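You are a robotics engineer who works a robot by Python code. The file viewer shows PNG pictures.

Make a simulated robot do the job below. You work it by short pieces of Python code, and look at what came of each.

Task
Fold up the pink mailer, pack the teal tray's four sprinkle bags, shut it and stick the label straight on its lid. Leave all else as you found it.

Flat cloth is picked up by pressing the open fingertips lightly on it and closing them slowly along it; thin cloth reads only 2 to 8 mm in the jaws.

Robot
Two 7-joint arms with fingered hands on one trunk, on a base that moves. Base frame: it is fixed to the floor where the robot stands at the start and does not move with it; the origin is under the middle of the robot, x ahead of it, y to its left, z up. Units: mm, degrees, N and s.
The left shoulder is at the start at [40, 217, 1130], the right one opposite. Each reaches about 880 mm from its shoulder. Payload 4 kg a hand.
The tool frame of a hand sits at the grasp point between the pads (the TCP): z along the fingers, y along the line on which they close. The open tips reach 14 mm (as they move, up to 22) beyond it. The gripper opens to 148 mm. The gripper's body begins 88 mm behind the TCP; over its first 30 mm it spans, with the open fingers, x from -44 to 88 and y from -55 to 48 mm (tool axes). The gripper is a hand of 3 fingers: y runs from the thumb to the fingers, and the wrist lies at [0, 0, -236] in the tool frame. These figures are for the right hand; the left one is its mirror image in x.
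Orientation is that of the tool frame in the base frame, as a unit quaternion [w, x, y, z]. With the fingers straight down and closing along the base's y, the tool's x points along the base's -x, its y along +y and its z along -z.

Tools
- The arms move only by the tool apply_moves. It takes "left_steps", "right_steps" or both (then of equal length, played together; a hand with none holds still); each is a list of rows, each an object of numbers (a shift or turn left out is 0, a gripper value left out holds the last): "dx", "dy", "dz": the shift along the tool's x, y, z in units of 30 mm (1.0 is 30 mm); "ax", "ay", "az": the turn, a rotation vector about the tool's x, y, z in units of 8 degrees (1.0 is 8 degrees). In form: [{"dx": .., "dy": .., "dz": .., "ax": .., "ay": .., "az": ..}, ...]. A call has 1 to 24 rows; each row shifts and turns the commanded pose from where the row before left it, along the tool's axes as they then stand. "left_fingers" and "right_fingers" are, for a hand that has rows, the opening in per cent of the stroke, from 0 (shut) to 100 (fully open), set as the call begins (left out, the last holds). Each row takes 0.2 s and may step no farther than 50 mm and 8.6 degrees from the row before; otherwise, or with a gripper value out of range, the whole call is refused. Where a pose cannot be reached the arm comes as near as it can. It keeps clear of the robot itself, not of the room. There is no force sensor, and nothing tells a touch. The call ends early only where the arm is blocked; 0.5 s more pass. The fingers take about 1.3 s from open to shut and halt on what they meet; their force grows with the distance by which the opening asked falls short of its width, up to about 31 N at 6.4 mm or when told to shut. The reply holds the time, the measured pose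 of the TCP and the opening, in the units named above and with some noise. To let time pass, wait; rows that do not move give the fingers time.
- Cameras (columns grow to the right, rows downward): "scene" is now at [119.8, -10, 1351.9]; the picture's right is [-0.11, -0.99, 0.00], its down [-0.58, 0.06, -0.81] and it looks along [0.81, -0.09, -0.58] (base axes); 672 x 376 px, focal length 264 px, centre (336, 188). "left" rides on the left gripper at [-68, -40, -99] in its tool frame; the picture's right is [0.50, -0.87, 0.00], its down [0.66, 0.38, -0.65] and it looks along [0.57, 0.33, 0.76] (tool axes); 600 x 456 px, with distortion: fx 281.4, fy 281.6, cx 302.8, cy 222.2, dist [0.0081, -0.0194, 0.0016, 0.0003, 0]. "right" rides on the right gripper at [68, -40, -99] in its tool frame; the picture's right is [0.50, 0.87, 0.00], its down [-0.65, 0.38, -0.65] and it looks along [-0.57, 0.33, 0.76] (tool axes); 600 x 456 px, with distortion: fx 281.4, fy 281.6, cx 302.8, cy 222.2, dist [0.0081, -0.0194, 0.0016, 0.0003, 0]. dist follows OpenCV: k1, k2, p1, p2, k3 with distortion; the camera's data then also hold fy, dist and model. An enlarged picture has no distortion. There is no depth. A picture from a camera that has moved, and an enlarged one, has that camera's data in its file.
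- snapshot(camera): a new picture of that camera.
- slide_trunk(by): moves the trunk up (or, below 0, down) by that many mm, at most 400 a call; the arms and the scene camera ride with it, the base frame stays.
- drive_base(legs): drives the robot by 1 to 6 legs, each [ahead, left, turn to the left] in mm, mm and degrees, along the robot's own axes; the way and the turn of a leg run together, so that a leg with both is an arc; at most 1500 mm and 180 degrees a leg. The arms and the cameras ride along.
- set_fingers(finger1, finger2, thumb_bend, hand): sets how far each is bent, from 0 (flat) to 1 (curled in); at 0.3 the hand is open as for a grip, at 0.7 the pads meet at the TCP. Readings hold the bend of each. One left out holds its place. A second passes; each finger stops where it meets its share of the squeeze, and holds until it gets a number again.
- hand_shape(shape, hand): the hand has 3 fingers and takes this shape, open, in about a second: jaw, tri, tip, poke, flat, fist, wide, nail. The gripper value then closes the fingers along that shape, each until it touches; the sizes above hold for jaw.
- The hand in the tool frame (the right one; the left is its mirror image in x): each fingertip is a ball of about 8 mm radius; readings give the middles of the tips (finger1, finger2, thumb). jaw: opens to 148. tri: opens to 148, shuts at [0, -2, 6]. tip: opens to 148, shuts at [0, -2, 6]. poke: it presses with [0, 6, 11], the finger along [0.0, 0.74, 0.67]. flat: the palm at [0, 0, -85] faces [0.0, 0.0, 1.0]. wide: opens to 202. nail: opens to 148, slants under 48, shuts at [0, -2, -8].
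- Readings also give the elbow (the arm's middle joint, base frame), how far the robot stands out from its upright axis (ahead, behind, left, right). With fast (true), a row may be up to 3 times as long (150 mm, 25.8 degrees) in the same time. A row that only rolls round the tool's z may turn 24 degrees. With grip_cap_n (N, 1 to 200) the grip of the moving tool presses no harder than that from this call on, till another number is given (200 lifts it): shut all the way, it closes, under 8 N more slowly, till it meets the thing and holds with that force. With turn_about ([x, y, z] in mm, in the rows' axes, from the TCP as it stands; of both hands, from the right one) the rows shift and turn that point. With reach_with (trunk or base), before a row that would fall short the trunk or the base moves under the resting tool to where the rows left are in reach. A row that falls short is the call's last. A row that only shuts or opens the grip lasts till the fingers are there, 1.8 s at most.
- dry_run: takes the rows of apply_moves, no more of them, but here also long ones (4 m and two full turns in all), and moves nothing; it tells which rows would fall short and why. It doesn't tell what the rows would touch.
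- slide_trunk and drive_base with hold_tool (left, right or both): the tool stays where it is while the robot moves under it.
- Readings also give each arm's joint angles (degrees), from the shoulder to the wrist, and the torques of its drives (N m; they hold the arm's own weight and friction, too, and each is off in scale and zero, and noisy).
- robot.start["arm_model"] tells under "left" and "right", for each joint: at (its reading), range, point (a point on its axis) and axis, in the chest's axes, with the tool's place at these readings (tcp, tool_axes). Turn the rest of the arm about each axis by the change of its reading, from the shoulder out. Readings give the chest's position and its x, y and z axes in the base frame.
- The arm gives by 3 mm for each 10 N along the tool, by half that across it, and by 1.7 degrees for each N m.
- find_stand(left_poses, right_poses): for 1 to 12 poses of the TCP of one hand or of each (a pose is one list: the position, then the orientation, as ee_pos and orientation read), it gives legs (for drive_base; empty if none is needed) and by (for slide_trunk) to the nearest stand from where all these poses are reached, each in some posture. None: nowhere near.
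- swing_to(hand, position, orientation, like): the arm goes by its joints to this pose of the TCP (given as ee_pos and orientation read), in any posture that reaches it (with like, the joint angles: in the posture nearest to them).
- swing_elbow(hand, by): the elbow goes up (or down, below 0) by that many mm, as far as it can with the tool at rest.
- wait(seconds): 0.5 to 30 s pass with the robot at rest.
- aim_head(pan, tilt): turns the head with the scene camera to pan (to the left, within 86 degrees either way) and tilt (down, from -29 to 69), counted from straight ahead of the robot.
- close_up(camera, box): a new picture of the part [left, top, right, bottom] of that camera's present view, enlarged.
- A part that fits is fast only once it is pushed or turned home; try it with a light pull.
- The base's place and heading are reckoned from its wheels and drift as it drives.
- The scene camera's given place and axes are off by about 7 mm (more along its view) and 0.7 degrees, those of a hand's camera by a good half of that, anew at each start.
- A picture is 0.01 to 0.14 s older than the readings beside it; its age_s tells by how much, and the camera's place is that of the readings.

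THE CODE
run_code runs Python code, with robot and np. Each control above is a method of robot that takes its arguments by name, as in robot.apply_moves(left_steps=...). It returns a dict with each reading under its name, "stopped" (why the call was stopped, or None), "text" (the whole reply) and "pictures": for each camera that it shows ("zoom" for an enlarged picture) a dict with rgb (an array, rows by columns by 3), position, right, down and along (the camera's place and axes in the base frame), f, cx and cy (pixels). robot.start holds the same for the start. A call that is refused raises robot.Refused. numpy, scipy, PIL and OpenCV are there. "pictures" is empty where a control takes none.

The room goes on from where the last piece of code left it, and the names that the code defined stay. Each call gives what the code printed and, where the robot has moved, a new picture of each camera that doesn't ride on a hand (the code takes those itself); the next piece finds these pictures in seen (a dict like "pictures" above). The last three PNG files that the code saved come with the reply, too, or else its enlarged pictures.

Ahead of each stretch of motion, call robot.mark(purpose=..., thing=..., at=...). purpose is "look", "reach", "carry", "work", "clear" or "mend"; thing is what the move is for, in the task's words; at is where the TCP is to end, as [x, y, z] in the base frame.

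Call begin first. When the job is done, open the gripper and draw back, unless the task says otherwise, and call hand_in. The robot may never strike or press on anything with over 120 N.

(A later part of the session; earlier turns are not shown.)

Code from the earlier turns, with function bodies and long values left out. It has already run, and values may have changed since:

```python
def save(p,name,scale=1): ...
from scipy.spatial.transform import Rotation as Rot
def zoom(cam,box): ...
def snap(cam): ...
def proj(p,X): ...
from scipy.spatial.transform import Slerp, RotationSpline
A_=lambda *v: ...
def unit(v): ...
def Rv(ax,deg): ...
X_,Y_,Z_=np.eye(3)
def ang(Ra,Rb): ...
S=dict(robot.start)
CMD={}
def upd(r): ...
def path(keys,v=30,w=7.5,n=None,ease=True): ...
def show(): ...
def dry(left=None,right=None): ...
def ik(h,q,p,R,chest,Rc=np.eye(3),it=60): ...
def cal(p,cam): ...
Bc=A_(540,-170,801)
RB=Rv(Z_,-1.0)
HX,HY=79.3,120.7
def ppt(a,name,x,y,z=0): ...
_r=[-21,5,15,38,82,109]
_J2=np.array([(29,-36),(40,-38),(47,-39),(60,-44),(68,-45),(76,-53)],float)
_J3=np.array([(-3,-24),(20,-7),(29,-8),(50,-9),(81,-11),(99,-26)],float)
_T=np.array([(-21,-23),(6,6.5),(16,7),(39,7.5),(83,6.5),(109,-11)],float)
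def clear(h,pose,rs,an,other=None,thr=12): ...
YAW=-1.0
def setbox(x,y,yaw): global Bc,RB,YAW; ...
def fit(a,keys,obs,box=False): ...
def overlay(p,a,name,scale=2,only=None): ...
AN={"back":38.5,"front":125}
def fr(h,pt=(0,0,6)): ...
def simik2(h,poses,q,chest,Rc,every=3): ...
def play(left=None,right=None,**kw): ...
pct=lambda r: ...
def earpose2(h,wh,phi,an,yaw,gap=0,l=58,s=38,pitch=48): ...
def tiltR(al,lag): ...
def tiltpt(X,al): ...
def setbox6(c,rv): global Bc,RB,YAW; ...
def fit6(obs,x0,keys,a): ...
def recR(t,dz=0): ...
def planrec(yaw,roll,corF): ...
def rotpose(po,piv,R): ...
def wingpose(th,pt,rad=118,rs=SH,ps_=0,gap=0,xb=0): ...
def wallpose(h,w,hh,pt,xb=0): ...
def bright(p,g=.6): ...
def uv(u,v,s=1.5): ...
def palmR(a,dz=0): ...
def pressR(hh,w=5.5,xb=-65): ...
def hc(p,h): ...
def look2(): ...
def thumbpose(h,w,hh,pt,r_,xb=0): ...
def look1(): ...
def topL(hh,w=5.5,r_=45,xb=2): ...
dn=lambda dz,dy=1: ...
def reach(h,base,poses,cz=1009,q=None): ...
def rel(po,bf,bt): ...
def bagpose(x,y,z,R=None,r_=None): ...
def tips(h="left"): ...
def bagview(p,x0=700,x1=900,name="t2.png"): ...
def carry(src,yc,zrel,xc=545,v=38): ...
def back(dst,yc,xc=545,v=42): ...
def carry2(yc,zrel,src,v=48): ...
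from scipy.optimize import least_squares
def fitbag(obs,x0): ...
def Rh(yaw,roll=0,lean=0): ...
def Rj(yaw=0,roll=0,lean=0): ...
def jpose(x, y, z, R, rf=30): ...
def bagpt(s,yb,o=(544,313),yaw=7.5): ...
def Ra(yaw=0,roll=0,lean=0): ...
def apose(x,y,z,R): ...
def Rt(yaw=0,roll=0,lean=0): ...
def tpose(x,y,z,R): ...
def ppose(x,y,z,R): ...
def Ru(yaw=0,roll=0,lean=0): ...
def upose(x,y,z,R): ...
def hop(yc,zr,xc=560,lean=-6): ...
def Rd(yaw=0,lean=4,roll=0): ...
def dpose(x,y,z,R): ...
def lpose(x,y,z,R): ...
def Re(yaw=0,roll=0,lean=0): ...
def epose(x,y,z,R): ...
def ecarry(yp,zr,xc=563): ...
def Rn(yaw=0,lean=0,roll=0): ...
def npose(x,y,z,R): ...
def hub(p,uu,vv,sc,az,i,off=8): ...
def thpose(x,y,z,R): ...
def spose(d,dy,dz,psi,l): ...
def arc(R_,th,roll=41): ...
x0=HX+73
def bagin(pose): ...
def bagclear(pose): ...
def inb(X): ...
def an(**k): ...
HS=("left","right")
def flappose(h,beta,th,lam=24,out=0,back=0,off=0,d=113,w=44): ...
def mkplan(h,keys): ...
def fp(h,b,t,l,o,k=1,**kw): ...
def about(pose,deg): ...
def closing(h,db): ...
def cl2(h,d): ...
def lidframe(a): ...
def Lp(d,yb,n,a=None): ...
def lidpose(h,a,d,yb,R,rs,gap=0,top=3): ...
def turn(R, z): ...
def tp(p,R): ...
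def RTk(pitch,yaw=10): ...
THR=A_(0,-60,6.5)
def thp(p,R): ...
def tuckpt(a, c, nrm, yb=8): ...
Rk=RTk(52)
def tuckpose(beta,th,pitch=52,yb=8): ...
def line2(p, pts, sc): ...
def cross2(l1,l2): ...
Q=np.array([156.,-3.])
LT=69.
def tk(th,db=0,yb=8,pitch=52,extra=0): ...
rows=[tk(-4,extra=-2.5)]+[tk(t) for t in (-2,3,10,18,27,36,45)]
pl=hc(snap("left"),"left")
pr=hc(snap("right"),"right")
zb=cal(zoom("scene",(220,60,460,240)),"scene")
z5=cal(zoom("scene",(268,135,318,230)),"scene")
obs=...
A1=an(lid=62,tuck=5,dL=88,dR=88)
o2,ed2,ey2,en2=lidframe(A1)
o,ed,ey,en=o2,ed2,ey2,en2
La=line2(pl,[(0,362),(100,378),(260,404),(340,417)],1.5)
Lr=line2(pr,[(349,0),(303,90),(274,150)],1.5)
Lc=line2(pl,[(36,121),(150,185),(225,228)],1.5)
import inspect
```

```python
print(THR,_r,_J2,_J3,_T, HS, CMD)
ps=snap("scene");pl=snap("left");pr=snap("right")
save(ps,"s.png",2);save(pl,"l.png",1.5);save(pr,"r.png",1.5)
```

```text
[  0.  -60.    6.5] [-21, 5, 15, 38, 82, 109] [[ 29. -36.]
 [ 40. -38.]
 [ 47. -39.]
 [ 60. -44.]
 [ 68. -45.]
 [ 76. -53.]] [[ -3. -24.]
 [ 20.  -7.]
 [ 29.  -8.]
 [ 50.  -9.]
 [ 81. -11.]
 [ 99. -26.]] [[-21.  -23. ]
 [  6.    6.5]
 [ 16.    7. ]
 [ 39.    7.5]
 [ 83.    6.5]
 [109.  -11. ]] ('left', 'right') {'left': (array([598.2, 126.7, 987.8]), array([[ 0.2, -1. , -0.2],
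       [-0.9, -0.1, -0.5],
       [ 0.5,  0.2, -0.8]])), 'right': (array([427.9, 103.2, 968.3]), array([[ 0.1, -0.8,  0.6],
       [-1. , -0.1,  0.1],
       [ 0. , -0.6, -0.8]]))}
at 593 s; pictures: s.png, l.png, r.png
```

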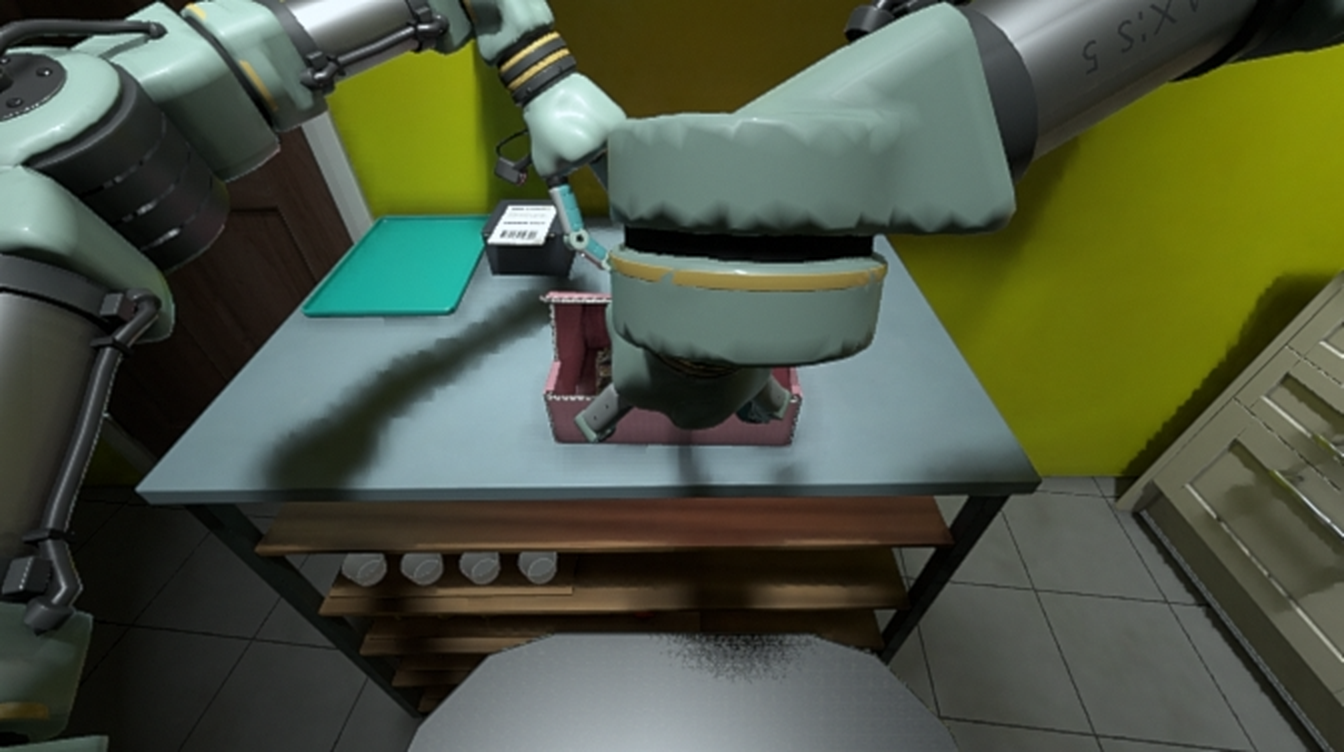

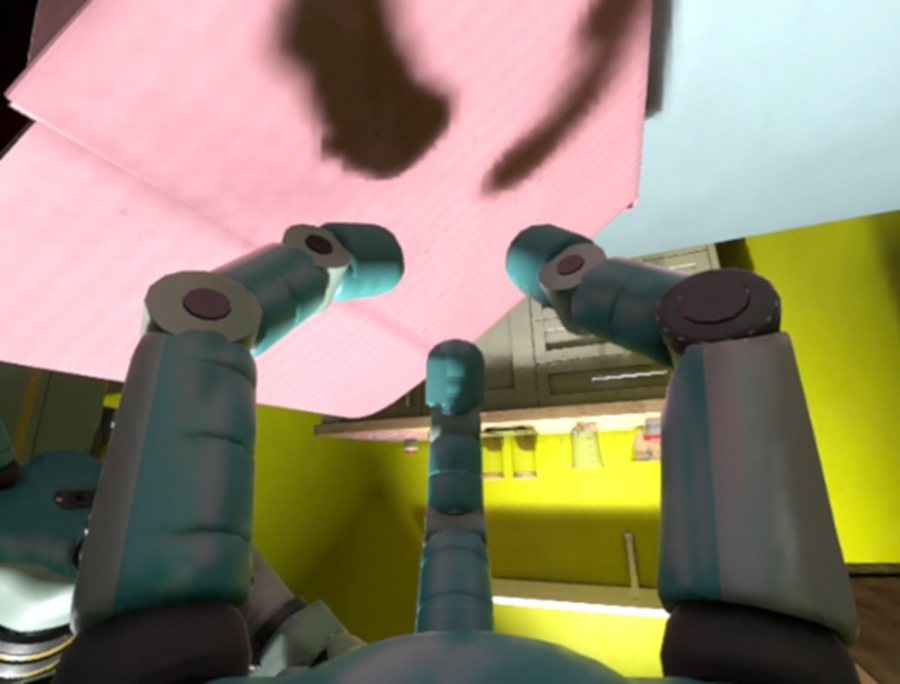

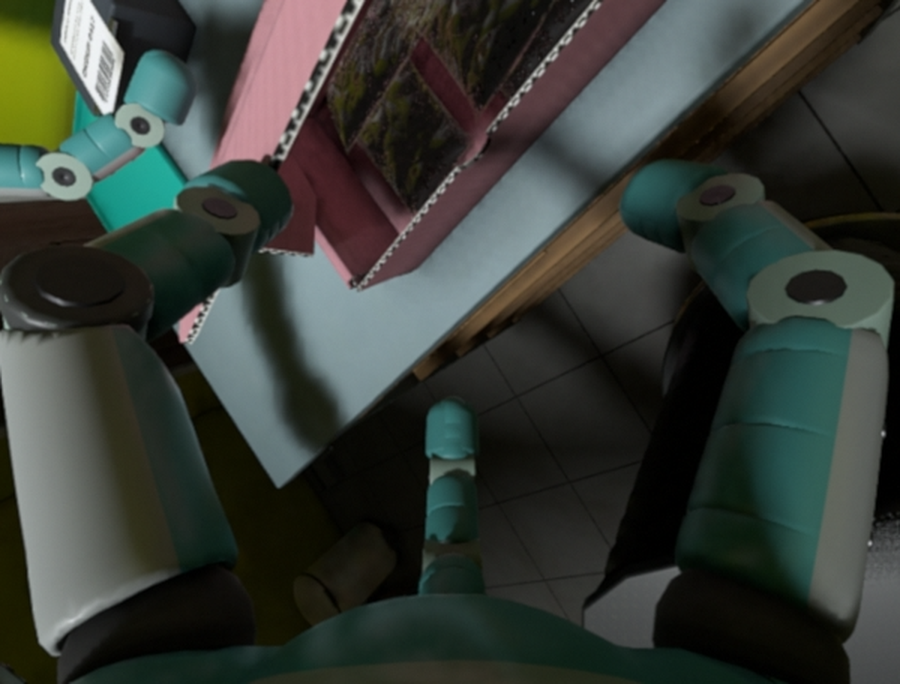

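```python
import types
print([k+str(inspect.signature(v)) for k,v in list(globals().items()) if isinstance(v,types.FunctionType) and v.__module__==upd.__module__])
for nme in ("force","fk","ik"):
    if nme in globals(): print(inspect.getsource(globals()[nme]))
z=zoom("right",(110,50,250,190));save(z,"z.png")
print(S["left_elbow"],S["right_elbow"],[k for k in S if "chest" in k])
```

```text
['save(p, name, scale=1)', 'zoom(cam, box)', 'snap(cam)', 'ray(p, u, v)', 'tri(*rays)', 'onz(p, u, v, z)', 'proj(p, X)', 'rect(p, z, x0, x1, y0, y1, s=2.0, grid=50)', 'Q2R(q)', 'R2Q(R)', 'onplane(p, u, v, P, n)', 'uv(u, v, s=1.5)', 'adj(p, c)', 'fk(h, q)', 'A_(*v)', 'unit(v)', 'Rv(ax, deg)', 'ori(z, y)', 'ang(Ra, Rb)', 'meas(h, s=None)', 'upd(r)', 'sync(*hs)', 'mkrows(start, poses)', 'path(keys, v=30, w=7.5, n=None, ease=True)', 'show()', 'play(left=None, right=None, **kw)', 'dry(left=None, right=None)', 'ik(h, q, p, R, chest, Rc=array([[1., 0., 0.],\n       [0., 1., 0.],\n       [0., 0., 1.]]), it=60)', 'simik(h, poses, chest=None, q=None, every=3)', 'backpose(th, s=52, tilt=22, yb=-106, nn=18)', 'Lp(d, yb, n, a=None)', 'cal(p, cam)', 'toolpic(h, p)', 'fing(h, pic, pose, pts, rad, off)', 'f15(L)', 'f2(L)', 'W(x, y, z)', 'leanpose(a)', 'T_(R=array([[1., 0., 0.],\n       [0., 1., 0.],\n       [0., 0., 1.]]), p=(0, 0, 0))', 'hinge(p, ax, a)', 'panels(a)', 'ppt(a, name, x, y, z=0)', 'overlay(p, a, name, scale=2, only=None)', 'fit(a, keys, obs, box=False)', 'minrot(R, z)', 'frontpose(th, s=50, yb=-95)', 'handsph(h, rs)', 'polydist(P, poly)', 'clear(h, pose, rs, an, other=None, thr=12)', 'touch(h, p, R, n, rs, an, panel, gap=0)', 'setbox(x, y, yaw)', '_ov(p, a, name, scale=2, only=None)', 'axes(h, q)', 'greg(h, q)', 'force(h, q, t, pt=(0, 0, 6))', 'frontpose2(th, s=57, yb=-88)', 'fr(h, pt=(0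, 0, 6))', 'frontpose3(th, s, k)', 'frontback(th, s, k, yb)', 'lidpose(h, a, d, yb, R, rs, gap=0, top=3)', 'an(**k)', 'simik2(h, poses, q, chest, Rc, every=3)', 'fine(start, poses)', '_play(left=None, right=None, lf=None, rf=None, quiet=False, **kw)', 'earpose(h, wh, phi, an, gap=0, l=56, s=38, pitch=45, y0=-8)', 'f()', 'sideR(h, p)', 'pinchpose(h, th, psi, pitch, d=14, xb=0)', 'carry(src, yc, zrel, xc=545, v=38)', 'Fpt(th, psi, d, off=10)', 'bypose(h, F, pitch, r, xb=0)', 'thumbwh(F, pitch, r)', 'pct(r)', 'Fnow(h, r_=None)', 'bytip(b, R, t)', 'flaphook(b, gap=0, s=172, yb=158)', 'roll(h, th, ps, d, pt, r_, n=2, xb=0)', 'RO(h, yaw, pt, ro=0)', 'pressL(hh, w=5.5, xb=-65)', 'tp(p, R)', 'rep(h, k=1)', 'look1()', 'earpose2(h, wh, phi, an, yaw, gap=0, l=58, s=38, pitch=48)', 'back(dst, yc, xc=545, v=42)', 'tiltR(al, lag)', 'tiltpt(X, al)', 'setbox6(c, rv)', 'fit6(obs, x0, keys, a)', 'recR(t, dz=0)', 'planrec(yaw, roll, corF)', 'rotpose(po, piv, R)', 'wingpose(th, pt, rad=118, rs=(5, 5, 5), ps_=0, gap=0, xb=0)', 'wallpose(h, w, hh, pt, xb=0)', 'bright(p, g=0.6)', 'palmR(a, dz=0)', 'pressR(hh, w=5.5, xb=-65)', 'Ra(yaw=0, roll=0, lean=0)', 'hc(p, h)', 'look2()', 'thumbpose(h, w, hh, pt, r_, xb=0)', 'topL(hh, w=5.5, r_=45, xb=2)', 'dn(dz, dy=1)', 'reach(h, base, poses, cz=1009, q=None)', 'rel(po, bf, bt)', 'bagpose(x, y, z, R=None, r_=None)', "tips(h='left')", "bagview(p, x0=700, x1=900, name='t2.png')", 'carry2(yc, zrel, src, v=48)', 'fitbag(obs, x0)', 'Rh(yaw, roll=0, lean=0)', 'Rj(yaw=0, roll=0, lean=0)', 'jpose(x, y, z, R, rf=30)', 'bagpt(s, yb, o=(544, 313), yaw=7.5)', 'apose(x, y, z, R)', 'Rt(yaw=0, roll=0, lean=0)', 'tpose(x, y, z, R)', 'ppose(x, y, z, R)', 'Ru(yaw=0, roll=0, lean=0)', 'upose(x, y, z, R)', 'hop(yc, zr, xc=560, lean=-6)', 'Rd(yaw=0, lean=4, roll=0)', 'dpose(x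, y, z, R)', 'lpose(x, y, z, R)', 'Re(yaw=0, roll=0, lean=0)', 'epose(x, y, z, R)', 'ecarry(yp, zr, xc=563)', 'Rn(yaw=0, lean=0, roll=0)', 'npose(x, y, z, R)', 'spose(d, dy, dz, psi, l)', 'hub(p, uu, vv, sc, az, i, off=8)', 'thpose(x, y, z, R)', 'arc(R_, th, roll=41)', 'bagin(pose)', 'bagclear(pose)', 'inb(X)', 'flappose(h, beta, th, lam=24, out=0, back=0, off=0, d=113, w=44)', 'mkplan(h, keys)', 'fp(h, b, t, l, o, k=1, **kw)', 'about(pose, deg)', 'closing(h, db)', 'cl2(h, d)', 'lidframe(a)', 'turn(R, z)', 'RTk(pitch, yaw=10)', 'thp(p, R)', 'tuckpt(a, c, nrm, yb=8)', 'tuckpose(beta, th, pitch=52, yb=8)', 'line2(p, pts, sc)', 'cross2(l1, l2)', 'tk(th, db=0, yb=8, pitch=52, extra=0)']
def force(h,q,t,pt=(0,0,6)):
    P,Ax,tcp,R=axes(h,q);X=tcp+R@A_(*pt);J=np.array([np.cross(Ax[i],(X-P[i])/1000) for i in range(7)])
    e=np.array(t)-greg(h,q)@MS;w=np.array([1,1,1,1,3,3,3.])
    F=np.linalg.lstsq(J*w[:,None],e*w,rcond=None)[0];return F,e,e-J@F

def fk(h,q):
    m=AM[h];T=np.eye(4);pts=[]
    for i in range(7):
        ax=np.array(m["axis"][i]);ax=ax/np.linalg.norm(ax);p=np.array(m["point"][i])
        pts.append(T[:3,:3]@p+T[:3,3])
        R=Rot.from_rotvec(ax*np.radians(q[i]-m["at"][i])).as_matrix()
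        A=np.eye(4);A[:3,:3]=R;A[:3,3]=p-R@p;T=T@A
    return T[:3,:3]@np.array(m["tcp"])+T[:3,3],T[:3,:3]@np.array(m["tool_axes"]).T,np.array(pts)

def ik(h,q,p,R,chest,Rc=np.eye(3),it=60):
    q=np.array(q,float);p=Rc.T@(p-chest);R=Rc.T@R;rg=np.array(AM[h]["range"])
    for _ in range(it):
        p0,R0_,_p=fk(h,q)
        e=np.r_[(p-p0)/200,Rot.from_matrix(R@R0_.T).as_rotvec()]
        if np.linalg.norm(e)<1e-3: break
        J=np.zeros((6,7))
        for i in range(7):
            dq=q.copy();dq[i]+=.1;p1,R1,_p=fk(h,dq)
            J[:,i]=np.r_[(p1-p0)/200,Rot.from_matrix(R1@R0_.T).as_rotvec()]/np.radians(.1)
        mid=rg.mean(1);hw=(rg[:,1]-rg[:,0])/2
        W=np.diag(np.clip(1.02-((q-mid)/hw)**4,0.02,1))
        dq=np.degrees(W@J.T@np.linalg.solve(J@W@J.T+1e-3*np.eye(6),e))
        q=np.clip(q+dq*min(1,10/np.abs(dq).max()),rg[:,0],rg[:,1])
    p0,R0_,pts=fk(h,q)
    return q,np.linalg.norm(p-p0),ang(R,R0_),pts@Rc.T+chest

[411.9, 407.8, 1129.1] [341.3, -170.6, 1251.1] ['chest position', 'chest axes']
at 593 s; pictures: z.png
```

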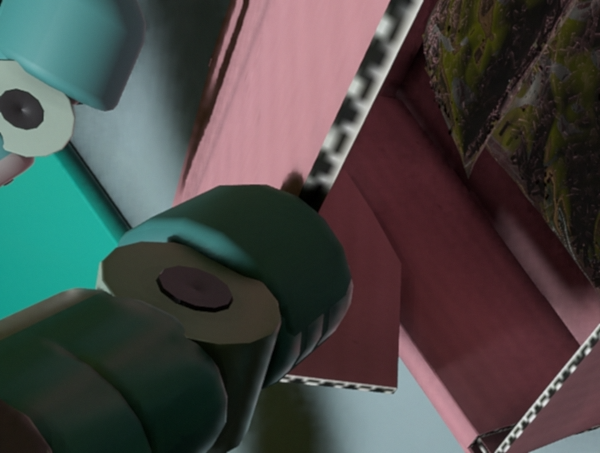

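```python
AN.update(A1);AN["tuck"]=8
print(S["chest position"],S["chest axes"],S["left_fingertips"],S["right_fingertips"],tips("right"))
o,ed,ey,en=lidframe(AN);print(o,ed,ey,en)
def tiploc(h,r_):
    sg=1 if h=="right" else -1;z=np.interp(r_,_r,_T[:,1])
    return {"f1":A_(.866*sg*r_,.5*r_,z),"f2":A_(-.866*sg*r_,.5*r_,z),"th":A_(0,-r_,z)}
def lidpt(eps,d,yb,n):
    ex=RB[:,0];e=np.radians(eps)
    return o+d*(-np.cos(e)*ex+np.sin(e)*Z_)+n*(-np.sin(e)*ex-np.cos(e)*Z_)+yb*ey
def lidang(eps): return AN["lid"]+(34.7-eps)
def twotip(h,kA,kB,PA,PB,r_,u):
    t=tiploc(h,r_);a=unit(t[kA]-t[kB]);w=unit(PA-PB);z=unit(u-(u@w)*w)
    R=np.c_[w,np.cross(z,w),z]@np.c_[a,np.cross(Z_,a),Z_].T
    return PB-R@t[kB],R
CH=np.array(S["chest position"]);RC=np.array(S["chest axes"]).T
for kA,kB in (("f2","th"),("f2","f1"),("th","f2"),("f1","f2"),("f1","th"),("th","f1")):
  for dy in (30,45,60,75):
    PB=o+13*RB[:,0]-10*Z_+45*ey;PA=lidpt(42,100,45-dy,-11);r_=np.linalg.norm(PA-PB)/1.732
    po=twotip("left",kA,kB,PA,PB,r_,A_(0,-.82,-.57))
    k3=[k for k in("f1","f2","th") if k not in(kA,kB)][0];P3=po[0]+po[1]@tiploc("left",r_)[k3]
    if (P3-o)@en>0: break
    q,e1,e2,pts=ik("left",S["left_joint angles"],po[0],po[1],CH,RC,it=150)
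    print(kA,kB,dy,"r%.0f"%r_,po[0],po[1][:,2].round(2),"ang %.0f"%ang(po[1],CMD["left"][1]),q.round(0),"%.0f %.0f"%(e1,e2),clear("left",po,(r_,)*3,an(lid=lidang(42)),other=("right",CMD["right"],(60,)*3)))
```

```text
[39.0, 101.0, 1008.2] [[1.0, -0.0081, -0.004], [0.0081, 1.0, -0.0004], [0.004, 0.0003, 1.0]] [[-22.3, 13.2, 6.6], [22.4, 13.2, 6.1], [0.3, -25.7, 5.6]] [[52.2, 29.8, 6.4], [-52.6, 30.5, 5.6], [0.1, -59.0, 6.1]] [[ 415.3   49.   946.9]
 [ 399.1  152.6  947.2]
 [ 476.6  110.6 1002.1]]
[666.8 100.4 873.5] [-0.8  0.   0.6] [0. 1. 0.] [-0.6  0.  -0.8]
f2 f1 30 r70 [666.8 123.4 928.5] [-0.1 -0.9 -0.4] ang 66 [ 88.  19. -76.  40. -69.  99. -57.] 0 0 back:2(f1T) lid:-2(f2T)
f2 f1 45 r72 [668.2 115.9 928.7] [-0.1 -0.9 -0.5] ang 61 [ 89.  22. -76.  50. -71.  89. -44.] 0 0 back:2(f1T) lid:-2(f2T)
f2 f1 60 r76 [670.  108.1 929. ] [-0.  -0.8 -0.6] ang 57 [ 90.  23. -78.  56. -74.  83. -33.] 0 0 back:1(f1d) lid:-2(f2T)
f2 f1 75 r80 [672.1 100.1 929.5] [ 0.1 -0.8 -0.6] ang 53 [ 92.  22. -80.  60. -77.  79. -24.] 0 0 back:0(f1d) lid:-2(f2T)
th f2 30 r70 [666.8 123.4 928.5] [-0.1 -0.9 -0.4] ang 178 [  82.   17.  -56.   42.  -90.  106. -172.] 1 3 back:2(f2T) lid:-2(thT)
th f2 45 r72 [668.2 115.9 928.7] [-0.1 -0.9 -0.5] ang 174 [  87.   21.  -71.   50.  -77.   92. -163.] 0 0 back:2(f2T) lid:-2(thT)
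th f2 60 r76 [670.  108.1 929. ] [-0.  -0.8 -0.6] ang 171 [  89.   22.  -74.   56.  -78.   85. -153.] 0 0 back:1(f2d) lid:-2(thT)
th f2 75 r80 [672.1 100.1 929.5] [ 0.1 -0.8 -0.6] ang 168 [  91.   22.  -77.   60.  -80.   81. -144.] 0 0 back:0(f2d) lid:-2(thT)
f1 th 30 r70 [666.8 123.4 928.5] [-0.1 -0.9 -0.4] ang 69 [ 91.  19. -86.  40. -59.  97.  61.] 0 0 back:2(thT) lid:-2(f1T)
f1 th 45 r72 [668.2 115.9 928.7] [-0.1 -0.9 -0.5] ang 71 [ 92.  22. -85.  50. -62.  86.  74.] 0 0 back:2(thT) lid:-2(f1T) dL:5(cam)
f1 th 60 r76 [670.  108.1 929. ] [-0.  -0.8 -0.6] ang 74 [ 93.  23. -86.  56. -65.  80.  85.] 0 0 back:1(thd) lid:-6(cam) dL:-6(cam)
f1 th 75 r80 [672.1 100.1 929.5] [ 0.1 -0.8 -0.6] ang 76 [ 95.  23. -87.  60. -69.  76.  94.] 0 0 back:0(thd) lid:-8(cam) dL:-7(cam)
at 593 s; pictures: none, as the robot has not moved
```

```python
PB=o+14*RB[:,0]-12*Z_+25*ey;PA=lidpt(43,100,25-50,-12.5);rL=np.linalg.norm(PA-PB)/1.732
LB=twotip("left","f2","f1",PA,PB,rL,A_(0,-.82,-.57));print(rL,LB[0],LB[1][:,2],PA,PB)
def mid(Ra,Rb,t): return Slerp([0,1],Rot.from_matrix([Ra,Rb]))(t).as_matrix()
R0=CMD["left"][1]
keys=[CMD["left"],(A_(632,128,1000),mid(R0,LB[1],.45)),(LB[0]+A_(8,12,32),LB[1]),(LB[0]+A_(5,0,0),LB[1]),LB]
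pL=path(keys,v=22,w=7)
for i,p in enumerate(pL):
    r_=min(rL,26+(i+2.5)*11.5)
    print(i,p[0].round(0),"r%.0f"%r_,clear("left",p,(r_,)*3,AN,other=("right",CMD["right"],(60,)*3),thr=18))
simik2("left",pL,S["left_joint angles"],CH,RC)
dry(left=pL)
for db in (10,20,30,43):
    po=rotpose(LB,PB,Rv(-ey,db));print(db,po[0].round(0),clear("left",po,(rL,)*3,an(lid=lidang(43-db)),thr=18),ik("left",[90,22,-77,52,-72,87,-40],po[0],po[1],CH,RC)[:3])
```

```text
74.52632789310594 [671.2  93.5 928.5] [-0.1 -0.9 -0.5] [601.8  76.7 950.9] [681.3 125.2 861.5]
0 [602. 127. 991.] r55 lid:7(f1T) tuck:15(f1T)
1 [610. 128. 996.] r66 lid:7(f1T)
2 [618. 128. 999.] r75 lid:7(f1T)
3 [ 627.  128. 1000.] r75 lid:11(f1T)
4 [ 636.  128. 1000.] r75 lid:16(f1T)
5 [648. 125. 996.] r75 
6 [660. 121. 988.] r75 
7 [671. 115. 979.] r75 
8 [678. 109. 967.] r75 
9 [679. 102. 953.] r75 back:13(f1T) lid:13(f1T)
10 [677.  94. 930.] r75 back:9(f1d) lid:10(f1d)
11 [671.  93. 929.] r75 back:3(f1d) lid:5(f1m)
0 [602. 127. 991.] [109.  19. -94.  58. -80. 106.  14.] e 0 0 elbow [ 413.  402. 1125.] wrist [ 638.  250. 1189.]
3 [ 627.  128. 1000.] [106.  22. -88.  57. -77.  99.  -0.] e 0 0 elbow [ 414.  421. 1105.] wrist [ 645.  281. 1178.]
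6 [660. 121. 988.] [ 99.  21. -82.  51. -74.  94. -21.] e 0 0 elbow [ 424.  416. 1071.] wrist [ 670.  303. 1138.]
9 [679. 102. 953.] [ 92.  18. -77.  44. -71.  91. -42.] e 0 0 elbow [ 433.  399. 1027.] wrist [ 692.  304. 1073.]
11 [671.  93. 929.] [ 89.  19. -77.  50. -71.  86. -39.] e 0 0 elbow [ 431.  408. 1010.] wrist [ 684.  295. 1049.]
every row is in reach
left fingertips at the last pose, as now bent (base frame): [[671.0, 101.0, 903.0], [644.0, 85.0, 934.0], [688.0, 79.0, 938.0]]
10 [660.  94. 926.] back:2(f1m) lid:-3(f2T) (array([ 86.5,  25.3, -74.4,  64.9, -73.2,  74.3, -34.6]), np.float64(0.0018303962990708193), np.float64(0.0001754266840964943))
20 [649.  94. 921.] back:-0(f1m) lid:-6(f2T) (array([ 84.1,  29.8, -73.3,  76.6, -76.5,  63.7, -31.9]), np.float64(0.006079836218601903), np.float64(0.00032636992379054305))
30 [639.  94. 915.] back:-3(f1m) lid:-9(f2T) (array([ 81.6,  33.4, -73. ,  86.1, -80.8,  54. , -30.1]), np.float64(0.00768497803057109), np.float64(0.0007979122214690384))
43 [628.  94. 904.] back:-7(f1m) lid:-11(f2d) (array([ 78.2,  37.1, -73.5,  95.7, -88.2,  42. , -28.1]), np.float64(0.02960116812971872), np.float64(0.00431496306828095))
at 593 s; pictures: scene
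```

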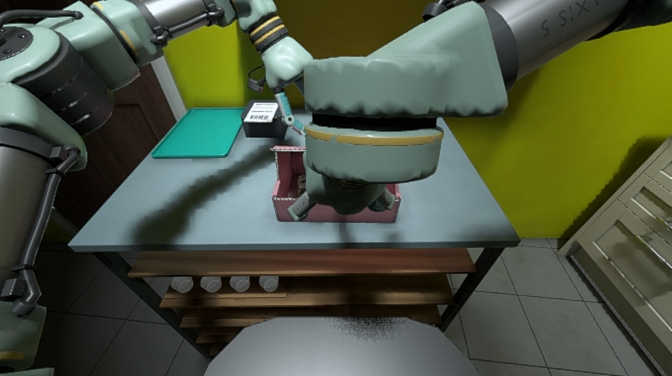

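```python
LBc=(LB[0]+A_(4,-1,0),LB[1])
keys=[CMD["left"],(A_(634,128,1006),mid(R0,LB[1],.42)),(LBc[0]+A_(6,12,32),LB[1]),LBc]
pL=path(keys,v=22,w=7)
robot.mark(purpose="reach",thing="pink mailer's back wall and lid (brace)",at=[float(v) for v in LBc[0]])
f0=fr("left");play(left=pL,lf=pct(rL),grip_cap_n=20)
print(f0,fr("left"),fr("right"),tips("left"),tips("right"))
ps=snap("scene");pl=snap("left");pr=snap("right")
overlay(hc(pl,"left"),AN,"l.png",1.5);overlay(hc(pr,"right"),AN,"r.png",1.5)
```

```text
left at [673.2  94.  926.7] err [-2.   1.5 -1.8] rot err 0.3 open 131.3 q [ 89.  20. -76.  51. -71.  86. -38.]
right at [427.8 103.3 970.5] err [-0.1  0.1  2.2] rot err 0.1 open 103.7 q [ 132.   13.  -96.  133. -121.   94.   85.]
[0.9 1.  0.7] [ 1.  -0.2 -0.7] [-0.9  0.9 -1.1] [[683.8 126.3 859.9]
 [604.4  77.3 949.1]
 [732.2  63.  961.8]] [[ 416.1   48.8  947.1]
 [ 399.8  152.3  947.3]
 [ 478.4  110.7 1002.7]]
at 596 s; pictures: scene, l.png, r.png
```

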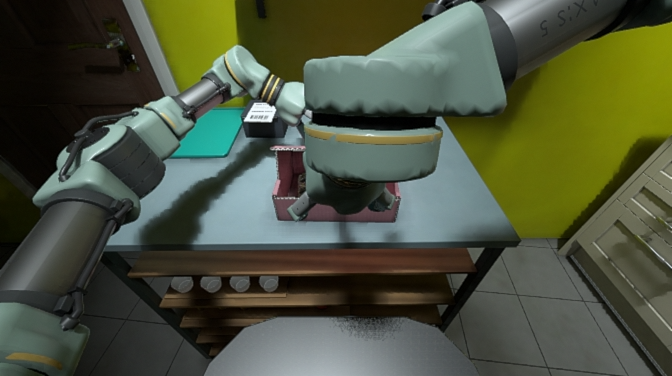

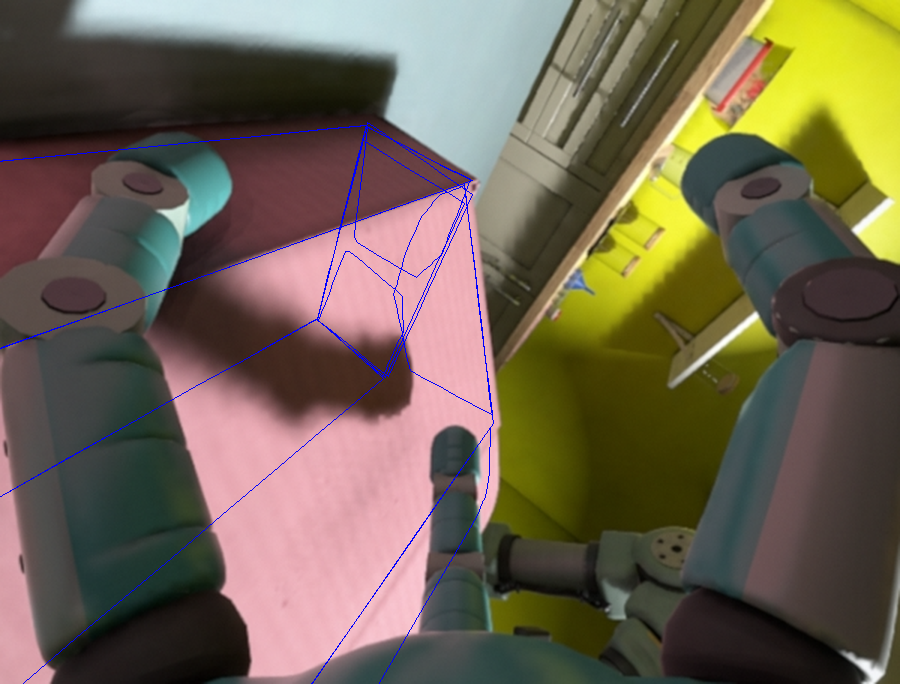

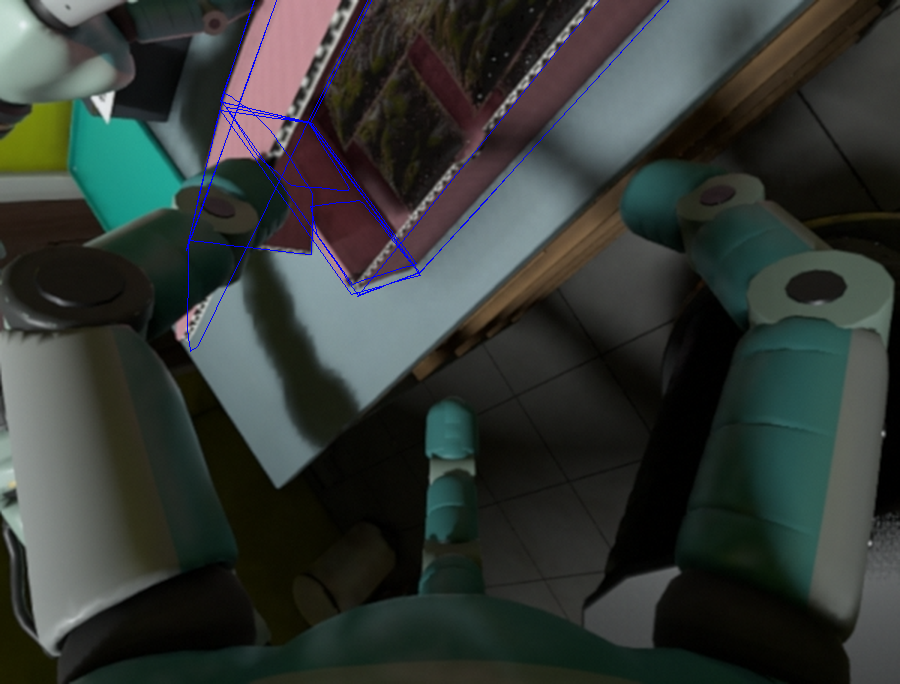

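```python
EX=RB[:,0].copy();H0=o.copy()
def lp2(eps,d,n,yb=10,sl=0):
    e=np.radians(eps);return H0+sl*EX+d*(-np.cos(e)*EX+np.sin(e)*Z_)+n*(-np.sin(e)*EX-np.cos(e)*Z_)+yb*ey
def tuckp(eps,th,c,off,sl=0):
    t=np.radians(th);return lp2(eps,156+c*np.cos(t)+off*np.sin(t),-1.5+c*np.sin(t)-off*np.cos(t),sl=sl)
def ballE(eps,th,sl): return tuckp(eps,th,69,1.5,sl)+9*(-.707*EX+.707*Z_)
RT=CMD["right"][1];b0=CMD["right"][0]+RT@THR
ERR=b0-ballE(34.7,8,0);print(b0,ERR)
pts=[ballE(*k)+ERR for k in ((35,10,5),(36.5,20,7),(38.5,32,7),(40,45,7))]
print(np.array(pts))
pR=path([CMD["right"]]+[thp(p,RT) for p in pts],v=7)
robot.mark(purpose="work",thing="pink mailer's tuck flap (fold)",at=[float(v) for v in pR[-1][0]])
play(right=pR);print(fr("left"),fr("right"),tips("left"),tips("right"))
pl=snap("left");pr=snap("right")
overlay(hc(pl,"left"),an(lid=lidang(40),tuck=45),"l.png",1.5);overlay(hc(pr,"right"),an(lid=lidang(40),tuck=45),"r.png",1.5)
```

```text
[ 478.6  110.8 1000.2] [ 6.3 -3.4 -2.1]
[[483.2 110.7 999. ]
 [483.8 110.7 992.8]
 [484.5 110.7 985.4]
 [486.6 110.6 974.7]]
left at [675.1  93.3 925.9] err [-0.1  0.8 -2.6] rot err 1.3 open 133.1 q [ 89.  19. -76.  50. -72.  87. -40.]
right at [433.3 101.5 946.4] err [-2.6 -1.5  3.5] rot err 1.0 open 103.4 q [ 130.   12.  -99.  135. -127.   94.   89.]
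[-7.7 -0.8 -0.1] [ 8.3  2.2 -6.1] [[691.  126.5 858.4]
 [605.7  76.9 946.5]
 [733.   61.8 962.3]] [[422.1  47.  922.7]
 [405.6 150.5 922.8]
 [480.8 109.1 977.8]]
at 598 s; pictures: scene, l.png, r.png
```

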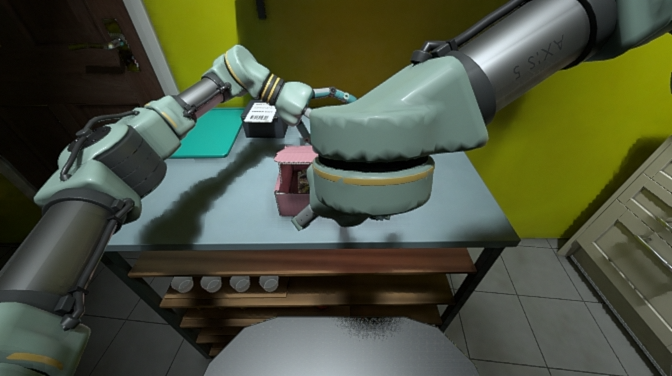

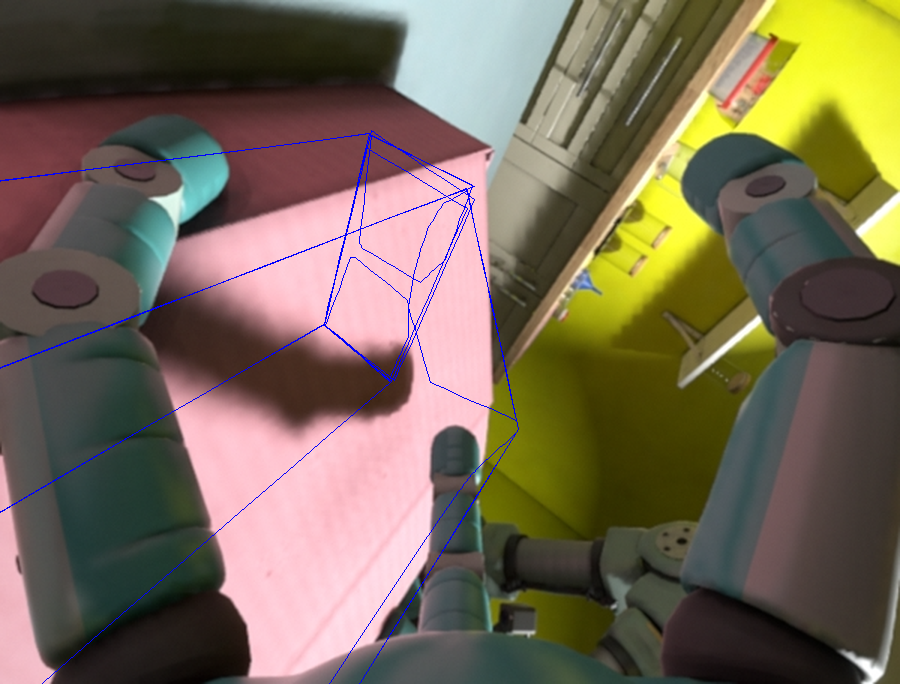

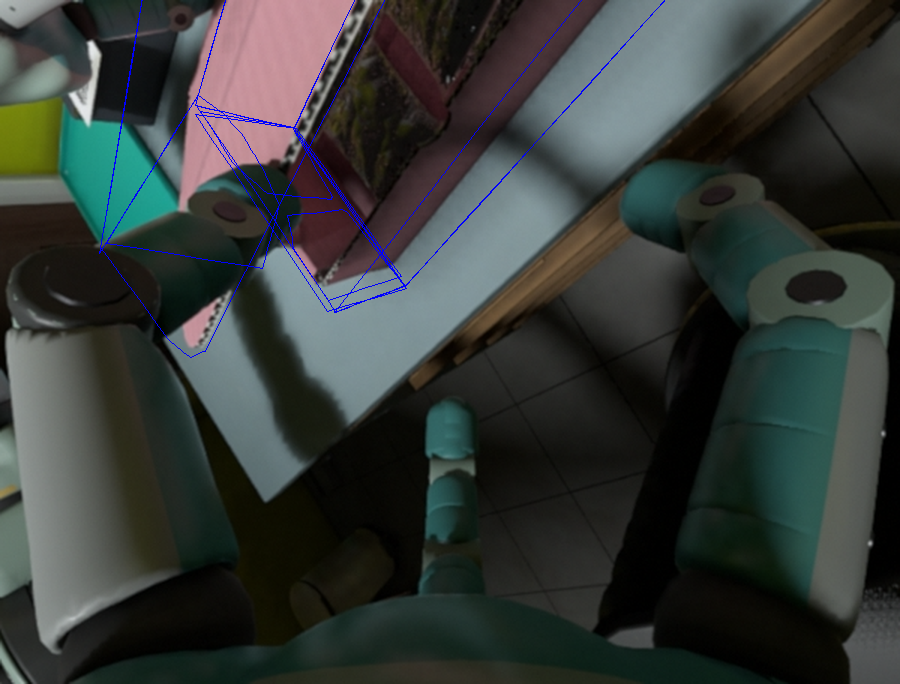

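```python
save(pl,"l.png",2);save(pr,"r.png",2)
zs=zoom("scene",(250,120,350,230));save(zs,"z.png",1.5);print(zs["rgb"].shape)
```

```text
(376, 672, 3)
at 598 s; pictures: l.png, r.png, z.png
```

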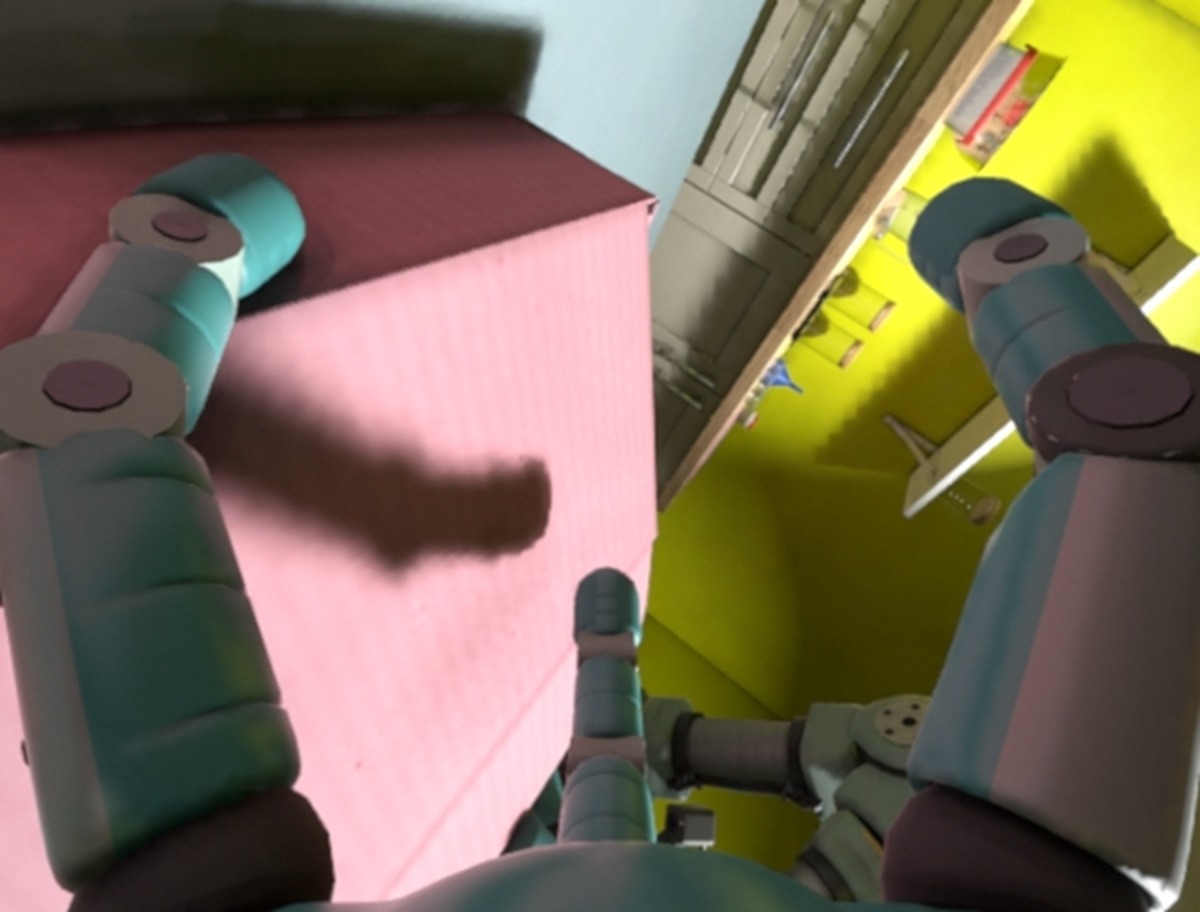

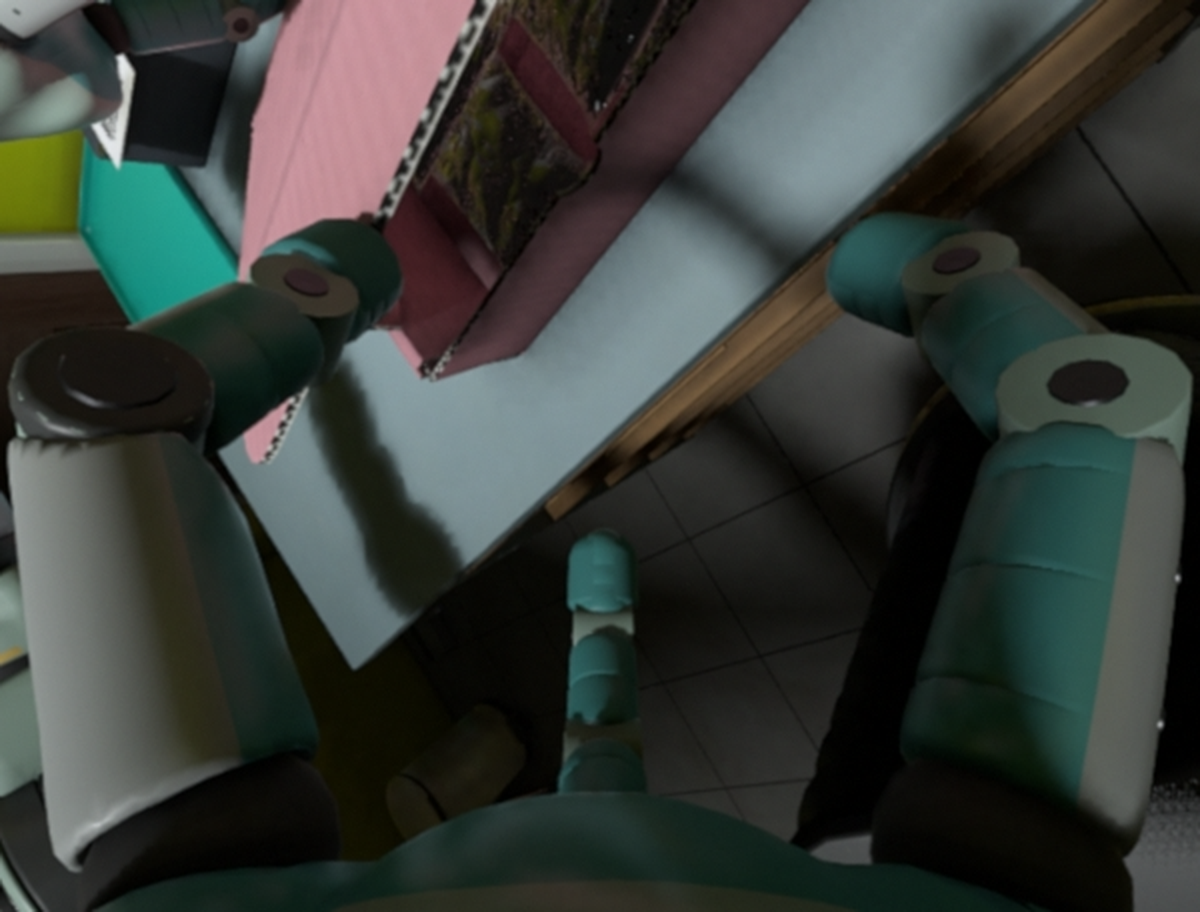

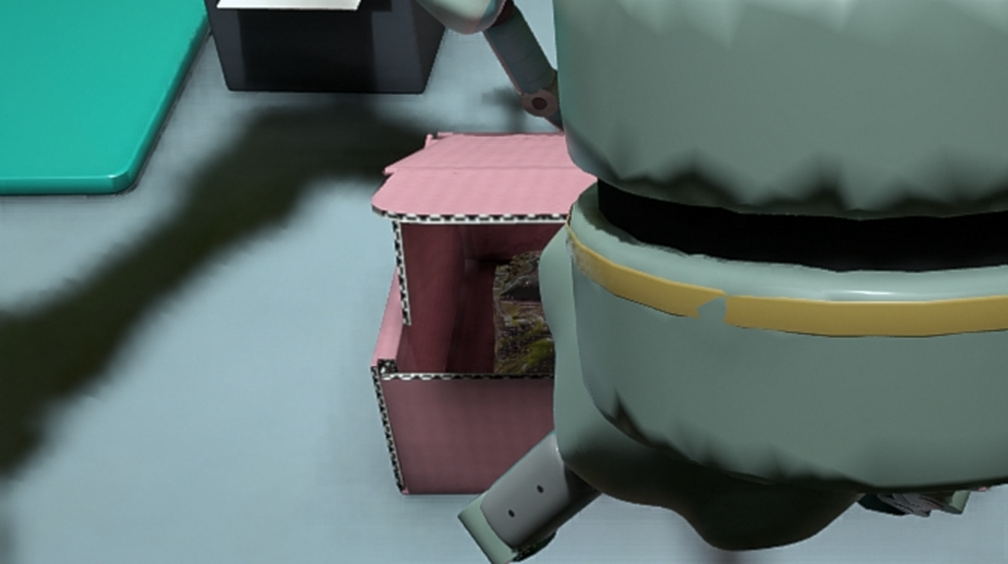

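```python
PL=hc(pl,"left");PR=hc(pr,"right");ZS=cal(zs,"scene");x1=x0+154
def fit3(a,keys,obs,box=True):
    v0=[a.get(k,0.) for k in keys]+([Bc[0],Bc[1],YAW] if box else [])
    def f(x):
        b=dict(a);b.update(zip(keys,x))
        if box: setbox(*x[-3:])
        return np.concatenate([((proj(p,ppt(b,n,px,py,pz))[0]+.5)*sc-(u,v))*w for p,sc,w,n,px,py,pz,u,v in obs])
    r=least_squares(f,v0);f(r.x);a.update(zip(keys,map(float,r.x)));print({k:round(a[k],1) for k in keys},Bc,round(YAW,1),r.fun)
obs=[(PL,2,1,"back",HX,-120,-3,515,114),(PL,2,1,"lid",x0,-111.5,-3,648,200),(PL,2,1,"lid",x1,-111.5,-3,658,538),
(PR,2,1,"lid",x1,-111.5,-3,250,132),(PR,2,1,"front",-HX,-120,-3,520,355),(PR,2,1,"front",-HX-73.5,-120,-3,436,381),
(ZS,1.5,.5,"front",-HX,120,-3,410,493),(ZS,1.5,.5,"front",-HX-73.5,120,-3,385,380),(ZS,1.5,.5,"lid",x1,111.5,-3,385,168),(ZS,1.5,.5,"lid",x0,111.5,-3,436,136)]
A2=dict(AN);fit3(A2,["lid","back","front"],obs)
o,ed,ey,en=lidframe(A2);print(o,np.degrees(np.arcsin(ed[2])))
e1=line2(PR,[(440,50)],2)[0];e2=line2(ZS,[(480,215)],1.5)[0];print("edge",cross2(e1,e2))
c1=line2(PR,[(300,55)],2)[0];c2=line2(ZS,[(480,168)],1.5)[0];c3=line2(PL,[(480,775)],2)[0];print("crease",cross2(c1,c3),cross2(c2,c3))
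t=tips("right")[2];print((t-o)@ed,(t-o)@en,(t-o)@ey)
t=tips("left")[1];print((t-o)@ed,(t-o)@en,(t-o)@ey)
```

```text
{'lid': 69.2, 'back': 53.6, 'front': 49.8} [675.9 167.6 801. ] -43.8 [-103.3   85.4  -43.   -21.   118.7   65.7   95.2  -78.6   79.9 -134.3   93.3  -48.6  -61.5 -127.6 -103.7  -96.1   26.4 -182.9   73.6  -71.1]
[764.4  82.6 859.7] 57.22035703794511
edge [-11.5 133.4]
crease [169.5  97. ] [196.3 140.7]
219.93929882956354 123.54327186126747 -177.34476227347227
132.81125057027586 45.93644860627144 -114.1104846758618
at 598 s; pictures: none, as the robot has not moved
```

```python
setbox(590,102,-1.1)
obs=[(PL,2,1,"back",HX,-120,-3,515,114),(PL,2,1,"lid",x0,-111.5,-3,648,200),(PL,2,1,"lid",x1,-111.5,-3,658,538),
(PR,2,1,"lid",x1,111.5,-3,250,132),(PR,2,1,"front",-HX,120,-3,520,355),(PR,2,1,"front",-HX-73.5,120,-3,436,381),
(ZS,1.5,.5,"front",-HX,120,-3,410,493),(ZS,1.5,.5,"front",-HX-73.5,120,-3,385,380),(ZS,1.5,.5,"lid",x1,111.5,-3,385,168),(ZS,1.5,.5,"lid",x0,111.5,-3,436,136)]
A2=dict(AN);fit3(A2,["lid","back","front"],obs)
o,ed,ey,en=lidframe(A2);print(o,np.degrees(np.arcsin(ed[2])))
e1=line2(PR,[(440,50)],2)[0];e2=line2(ZS,[(480,215)],1.5)[0];print("edge",cross2(e1,e2))
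c1=line2(PR,[(300,55)],2)[0];c2=line2(ZS,[(480,168)],1.5)[0];c3=line2(PL,[(480,775)],2)[0];print("crease",cross2(c1,c3),cross2(c2,c3))
t=tips("right")[2];print((t-o)@ed,(t-o)@en,(t-o)@ey)
t=tips("left")[1];print((t-o)@ed,(t-o)@en,(t-o)@ey)
A2["tuck"]=15
overlay(PL,A2,"l.png",1.5);overlay(PR,A2,"r.png",1.5);overlay(ZS,A2,"z.png",1.5)
```

```text
{'lid': 92.6, 'back': 62.1, 'front': 74.0} [596.9  84.6 801. ] -9.1 [ 13.8  51.9  28.  -32.1 -11.5 -36.7 -34.7  87.3  -3.8 -27.7  -1.1  -0.4   7.7 -11.   -0.    1.8  29.5 -17.6  51.9 -22. ]
[708.9  66.7 865.5] 25.24296376755992
edge [183.3  21.9]
crease [185.5  -5.4] [199.4   1.3]
257.7120832935291 -2.58952420944207 5.9149042002272525
128.24069375259313 -29.098366680307368 -6.214821010621012
at 598 s; pictures: l.png, r.png, z.png
```

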